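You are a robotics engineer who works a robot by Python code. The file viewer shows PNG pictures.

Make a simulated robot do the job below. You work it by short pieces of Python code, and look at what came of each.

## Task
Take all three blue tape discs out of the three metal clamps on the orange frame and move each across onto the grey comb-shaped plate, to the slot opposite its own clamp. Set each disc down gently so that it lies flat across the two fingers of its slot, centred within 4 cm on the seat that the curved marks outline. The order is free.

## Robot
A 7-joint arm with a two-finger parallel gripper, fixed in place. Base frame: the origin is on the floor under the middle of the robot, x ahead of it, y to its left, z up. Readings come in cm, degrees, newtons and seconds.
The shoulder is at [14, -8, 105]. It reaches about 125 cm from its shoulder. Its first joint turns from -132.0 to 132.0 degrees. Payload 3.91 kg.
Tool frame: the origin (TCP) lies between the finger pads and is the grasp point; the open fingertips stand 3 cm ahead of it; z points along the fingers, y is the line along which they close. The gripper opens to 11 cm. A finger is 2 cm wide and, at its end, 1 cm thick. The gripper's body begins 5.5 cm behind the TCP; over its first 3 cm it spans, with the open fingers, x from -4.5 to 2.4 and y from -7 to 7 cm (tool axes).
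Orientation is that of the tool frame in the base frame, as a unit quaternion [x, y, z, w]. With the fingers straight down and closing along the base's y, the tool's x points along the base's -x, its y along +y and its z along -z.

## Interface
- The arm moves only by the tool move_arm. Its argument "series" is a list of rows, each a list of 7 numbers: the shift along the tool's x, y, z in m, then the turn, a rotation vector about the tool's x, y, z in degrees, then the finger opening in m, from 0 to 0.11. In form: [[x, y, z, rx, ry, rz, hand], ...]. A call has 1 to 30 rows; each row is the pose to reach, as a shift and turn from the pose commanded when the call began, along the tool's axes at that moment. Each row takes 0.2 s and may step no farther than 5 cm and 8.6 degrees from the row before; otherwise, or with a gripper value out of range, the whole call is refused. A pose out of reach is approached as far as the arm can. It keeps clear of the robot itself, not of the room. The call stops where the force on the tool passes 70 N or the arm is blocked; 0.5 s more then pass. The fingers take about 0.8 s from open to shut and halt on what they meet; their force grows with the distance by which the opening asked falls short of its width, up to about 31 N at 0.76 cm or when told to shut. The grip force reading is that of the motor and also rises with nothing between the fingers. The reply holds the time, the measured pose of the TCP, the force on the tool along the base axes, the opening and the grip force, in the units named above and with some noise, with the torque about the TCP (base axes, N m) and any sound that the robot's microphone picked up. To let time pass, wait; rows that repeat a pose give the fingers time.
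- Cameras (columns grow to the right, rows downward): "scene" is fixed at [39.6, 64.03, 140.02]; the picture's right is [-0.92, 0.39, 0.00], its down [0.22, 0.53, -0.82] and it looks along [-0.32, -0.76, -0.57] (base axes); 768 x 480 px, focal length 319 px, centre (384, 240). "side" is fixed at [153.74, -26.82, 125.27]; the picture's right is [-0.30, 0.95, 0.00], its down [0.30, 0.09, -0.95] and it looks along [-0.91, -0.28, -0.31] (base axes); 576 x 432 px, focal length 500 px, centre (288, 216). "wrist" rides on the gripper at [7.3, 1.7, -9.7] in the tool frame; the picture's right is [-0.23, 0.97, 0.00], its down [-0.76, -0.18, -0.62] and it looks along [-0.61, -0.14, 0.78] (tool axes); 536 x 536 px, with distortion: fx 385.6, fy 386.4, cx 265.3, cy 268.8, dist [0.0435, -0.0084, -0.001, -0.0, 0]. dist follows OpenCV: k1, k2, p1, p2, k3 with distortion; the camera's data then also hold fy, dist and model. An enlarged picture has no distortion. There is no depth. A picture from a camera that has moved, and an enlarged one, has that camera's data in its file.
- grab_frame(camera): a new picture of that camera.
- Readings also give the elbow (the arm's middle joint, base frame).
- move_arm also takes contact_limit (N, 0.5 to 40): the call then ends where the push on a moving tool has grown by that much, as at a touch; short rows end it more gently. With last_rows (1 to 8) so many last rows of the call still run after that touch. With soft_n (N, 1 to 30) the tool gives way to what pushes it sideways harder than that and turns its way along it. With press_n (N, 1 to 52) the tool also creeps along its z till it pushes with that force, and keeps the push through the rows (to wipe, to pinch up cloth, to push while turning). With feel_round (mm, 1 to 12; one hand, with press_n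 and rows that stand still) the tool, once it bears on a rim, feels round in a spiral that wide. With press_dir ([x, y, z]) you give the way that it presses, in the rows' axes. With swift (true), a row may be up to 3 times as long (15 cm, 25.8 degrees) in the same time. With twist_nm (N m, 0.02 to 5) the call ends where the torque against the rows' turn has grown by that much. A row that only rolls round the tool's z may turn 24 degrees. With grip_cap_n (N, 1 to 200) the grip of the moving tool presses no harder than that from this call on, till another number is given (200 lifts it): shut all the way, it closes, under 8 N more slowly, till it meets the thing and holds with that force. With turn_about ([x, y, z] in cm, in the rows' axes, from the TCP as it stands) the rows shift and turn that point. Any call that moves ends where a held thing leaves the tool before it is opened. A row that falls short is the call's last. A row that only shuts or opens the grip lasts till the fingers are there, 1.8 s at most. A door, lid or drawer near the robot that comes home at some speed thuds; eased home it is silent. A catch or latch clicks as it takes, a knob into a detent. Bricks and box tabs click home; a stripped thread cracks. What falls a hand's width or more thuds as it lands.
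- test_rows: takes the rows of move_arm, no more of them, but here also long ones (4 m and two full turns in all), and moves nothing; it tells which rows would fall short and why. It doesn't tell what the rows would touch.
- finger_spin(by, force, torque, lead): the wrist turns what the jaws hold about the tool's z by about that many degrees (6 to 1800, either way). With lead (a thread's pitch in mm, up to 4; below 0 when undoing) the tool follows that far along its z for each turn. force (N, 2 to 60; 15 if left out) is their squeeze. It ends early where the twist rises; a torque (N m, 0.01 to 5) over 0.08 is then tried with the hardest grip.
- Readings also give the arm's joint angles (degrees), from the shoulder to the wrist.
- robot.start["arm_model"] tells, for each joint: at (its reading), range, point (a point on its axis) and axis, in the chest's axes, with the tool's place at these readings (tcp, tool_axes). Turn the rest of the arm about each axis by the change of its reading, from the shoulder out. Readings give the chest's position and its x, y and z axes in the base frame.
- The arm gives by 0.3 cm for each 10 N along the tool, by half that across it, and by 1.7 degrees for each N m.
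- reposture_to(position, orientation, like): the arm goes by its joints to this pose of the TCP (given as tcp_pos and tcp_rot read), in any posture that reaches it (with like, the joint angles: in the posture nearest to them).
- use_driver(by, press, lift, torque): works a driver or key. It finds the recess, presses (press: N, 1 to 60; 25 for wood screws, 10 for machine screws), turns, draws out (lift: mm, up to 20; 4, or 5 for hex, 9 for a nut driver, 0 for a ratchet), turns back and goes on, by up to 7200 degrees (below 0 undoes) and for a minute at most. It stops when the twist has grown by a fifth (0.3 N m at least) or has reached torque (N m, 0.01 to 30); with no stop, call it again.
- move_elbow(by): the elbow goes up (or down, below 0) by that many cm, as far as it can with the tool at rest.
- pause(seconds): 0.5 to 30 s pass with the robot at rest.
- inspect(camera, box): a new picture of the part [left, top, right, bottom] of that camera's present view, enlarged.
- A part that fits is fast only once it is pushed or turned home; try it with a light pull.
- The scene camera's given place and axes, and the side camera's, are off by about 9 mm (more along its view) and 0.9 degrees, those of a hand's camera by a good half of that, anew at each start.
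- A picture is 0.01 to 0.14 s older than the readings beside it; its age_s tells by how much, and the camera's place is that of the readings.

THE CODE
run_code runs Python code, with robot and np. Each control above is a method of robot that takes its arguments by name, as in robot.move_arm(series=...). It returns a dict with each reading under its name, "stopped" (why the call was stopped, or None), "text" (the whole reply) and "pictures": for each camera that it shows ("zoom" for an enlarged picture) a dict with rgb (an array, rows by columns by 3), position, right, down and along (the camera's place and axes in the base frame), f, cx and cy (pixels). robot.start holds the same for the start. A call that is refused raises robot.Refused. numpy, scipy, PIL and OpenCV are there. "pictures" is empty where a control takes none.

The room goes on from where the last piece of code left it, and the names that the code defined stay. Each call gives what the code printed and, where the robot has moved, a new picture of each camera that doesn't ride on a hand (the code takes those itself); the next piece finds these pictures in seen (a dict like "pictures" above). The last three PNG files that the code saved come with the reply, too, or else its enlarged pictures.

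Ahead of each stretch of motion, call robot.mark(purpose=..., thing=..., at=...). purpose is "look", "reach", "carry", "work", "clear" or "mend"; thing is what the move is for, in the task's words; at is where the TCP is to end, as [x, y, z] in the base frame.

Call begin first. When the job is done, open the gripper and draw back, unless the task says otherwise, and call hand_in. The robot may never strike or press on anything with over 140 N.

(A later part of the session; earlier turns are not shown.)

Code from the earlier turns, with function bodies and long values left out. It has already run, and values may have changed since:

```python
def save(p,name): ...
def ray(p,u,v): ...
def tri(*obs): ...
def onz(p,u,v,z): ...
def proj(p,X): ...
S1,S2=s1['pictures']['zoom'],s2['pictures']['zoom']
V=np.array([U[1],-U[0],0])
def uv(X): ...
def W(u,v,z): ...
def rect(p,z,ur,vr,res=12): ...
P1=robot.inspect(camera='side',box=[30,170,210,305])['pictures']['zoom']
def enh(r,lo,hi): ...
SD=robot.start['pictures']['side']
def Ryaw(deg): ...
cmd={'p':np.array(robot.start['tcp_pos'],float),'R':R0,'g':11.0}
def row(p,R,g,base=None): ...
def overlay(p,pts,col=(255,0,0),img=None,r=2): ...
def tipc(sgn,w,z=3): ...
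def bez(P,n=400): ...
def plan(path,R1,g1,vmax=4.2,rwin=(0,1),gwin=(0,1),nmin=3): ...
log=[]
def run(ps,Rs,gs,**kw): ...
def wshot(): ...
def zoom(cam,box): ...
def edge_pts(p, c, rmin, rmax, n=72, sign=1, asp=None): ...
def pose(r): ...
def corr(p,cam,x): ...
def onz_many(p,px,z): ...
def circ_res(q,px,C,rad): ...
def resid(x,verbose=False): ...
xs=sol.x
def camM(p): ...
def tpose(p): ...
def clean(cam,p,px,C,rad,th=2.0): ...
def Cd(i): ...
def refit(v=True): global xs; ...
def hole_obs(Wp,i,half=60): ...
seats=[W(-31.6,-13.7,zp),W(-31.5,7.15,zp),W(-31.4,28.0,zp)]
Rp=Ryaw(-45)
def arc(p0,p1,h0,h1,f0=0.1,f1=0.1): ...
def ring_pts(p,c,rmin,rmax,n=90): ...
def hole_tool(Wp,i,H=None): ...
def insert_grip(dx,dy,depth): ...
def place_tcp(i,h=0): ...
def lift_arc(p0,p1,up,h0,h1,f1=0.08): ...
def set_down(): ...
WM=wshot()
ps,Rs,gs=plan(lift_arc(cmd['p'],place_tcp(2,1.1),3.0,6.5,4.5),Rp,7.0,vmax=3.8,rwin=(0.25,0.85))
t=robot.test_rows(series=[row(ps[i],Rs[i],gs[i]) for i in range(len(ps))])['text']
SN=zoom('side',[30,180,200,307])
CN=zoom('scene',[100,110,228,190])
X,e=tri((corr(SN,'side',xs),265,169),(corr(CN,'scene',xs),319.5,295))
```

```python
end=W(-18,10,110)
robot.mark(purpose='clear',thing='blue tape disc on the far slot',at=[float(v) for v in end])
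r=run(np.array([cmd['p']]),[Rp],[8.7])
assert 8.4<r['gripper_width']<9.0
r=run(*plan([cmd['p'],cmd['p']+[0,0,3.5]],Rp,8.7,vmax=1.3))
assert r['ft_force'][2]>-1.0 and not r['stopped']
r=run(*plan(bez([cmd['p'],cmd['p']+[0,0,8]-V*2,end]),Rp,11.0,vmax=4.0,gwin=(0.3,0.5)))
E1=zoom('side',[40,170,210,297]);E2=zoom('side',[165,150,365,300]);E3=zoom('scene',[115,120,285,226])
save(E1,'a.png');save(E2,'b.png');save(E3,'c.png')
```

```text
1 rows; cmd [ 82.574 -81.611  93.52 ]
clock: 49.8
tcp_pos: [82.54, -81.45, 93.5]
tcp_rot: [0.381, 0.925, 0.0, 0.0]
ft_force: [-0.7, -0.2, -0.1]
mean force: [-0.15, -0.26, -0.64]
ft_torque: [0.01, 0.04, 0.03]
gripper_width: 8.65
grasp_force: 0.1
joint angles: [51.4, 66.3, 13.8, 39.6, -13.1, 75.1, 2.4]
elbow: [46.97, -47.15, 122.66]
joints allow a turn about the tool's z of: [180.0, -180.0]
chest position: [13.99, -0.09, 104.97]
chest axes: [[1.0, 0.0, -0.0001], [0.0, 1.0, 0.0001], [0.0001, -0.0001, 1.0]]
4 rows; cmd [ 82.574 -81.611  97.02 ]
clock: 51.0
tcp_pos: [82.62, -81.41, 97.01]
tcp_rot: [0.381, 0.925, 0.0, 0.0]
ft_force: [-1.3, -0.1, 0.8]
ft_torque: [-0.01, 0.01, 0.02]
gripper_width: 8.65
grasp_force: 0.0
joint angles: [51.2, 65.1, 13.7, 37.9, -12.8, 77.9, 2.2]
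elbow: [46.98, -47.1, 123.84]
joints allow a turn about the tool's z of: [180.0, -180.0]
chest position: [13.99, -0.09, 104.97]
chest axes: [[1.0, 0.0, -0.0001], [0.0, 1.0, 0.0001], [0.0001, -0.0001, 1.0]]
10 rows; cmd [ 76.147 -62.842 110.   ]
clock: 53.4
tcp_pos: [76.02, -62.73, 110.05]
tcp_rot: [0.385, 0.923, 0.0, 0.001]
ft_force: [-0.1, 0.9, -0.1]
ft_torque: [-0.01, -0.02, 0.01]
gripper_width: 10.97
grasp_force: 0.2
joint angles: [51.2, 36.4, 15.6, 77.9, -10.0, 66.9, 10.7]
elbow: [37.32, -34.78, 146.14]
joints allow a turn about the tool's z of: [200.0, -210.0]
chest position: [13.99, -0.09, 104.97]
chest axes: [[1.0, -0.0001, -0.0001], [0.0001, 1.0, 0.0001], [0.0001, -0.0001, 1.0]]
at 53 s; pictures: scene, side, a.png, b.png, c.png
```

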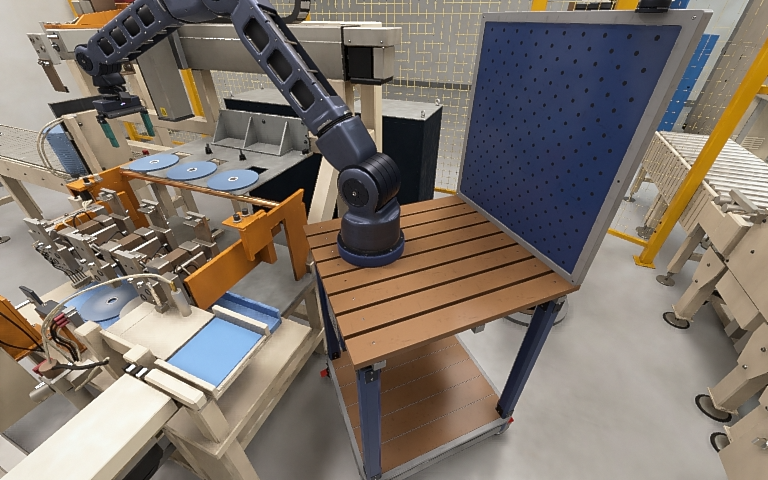

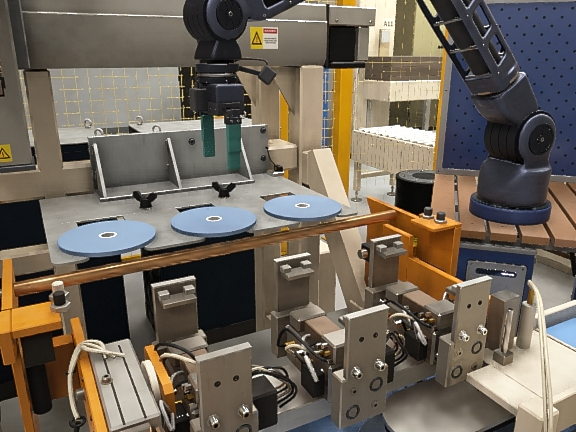

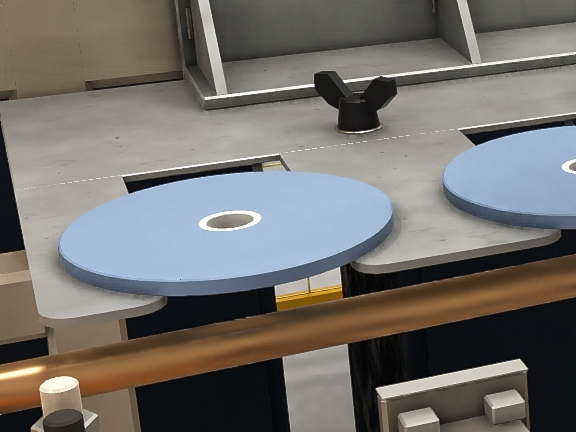

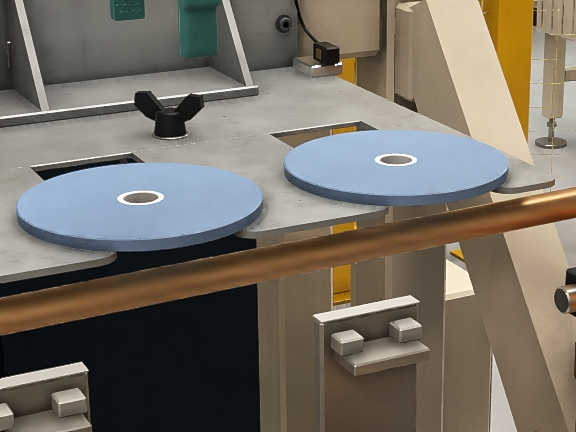

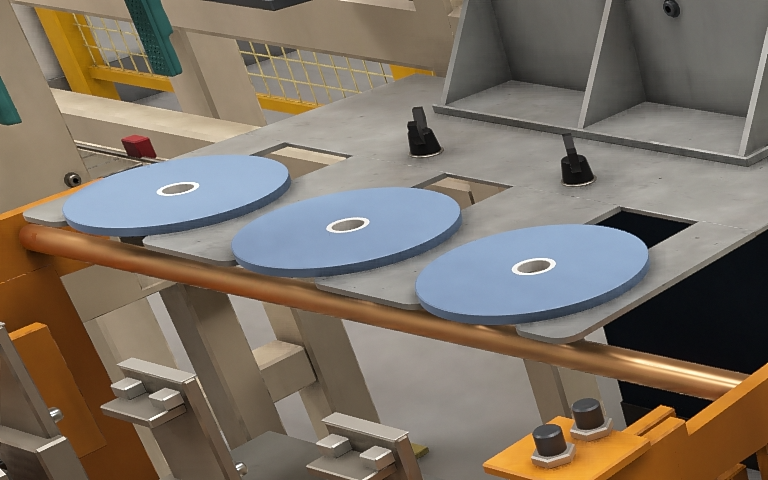

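```python
for i,a_,b_ in((0,(E2,396,159.5),(E3,534,266.5)),(1,(E2,141,198),(E3,348,225.5)),(2,(E1,230,221),(E3,178,189))):
    X,e=tri((corr(a_[0],'side',xs),*a_[1:]),(corr(b_[0],'scene',xs),*b_[1:]));print(i,X,e,'off seat cm',np.linalg.norm((X-seats[i])[:2]).round(2))
print([l for r_ in log for l in r_['text'].split('\n') if 'sound' in l or 'thud' in l])
```

```text
0 [ 49.75 -55.5   92.35] [0.0, 0.0] off seat cm 0.11
1 [ 64.27 -70.49  92.32] [0.01, 0.01] off seat cm 0.34
2 [ 79.05 -85.47  92.32] [0.01, 0.01] off seat cm 0.41
[]
at 53 s; pictures: none, as the robot has not moved
```

Request:
hand_in()

```text
Handed in.
```

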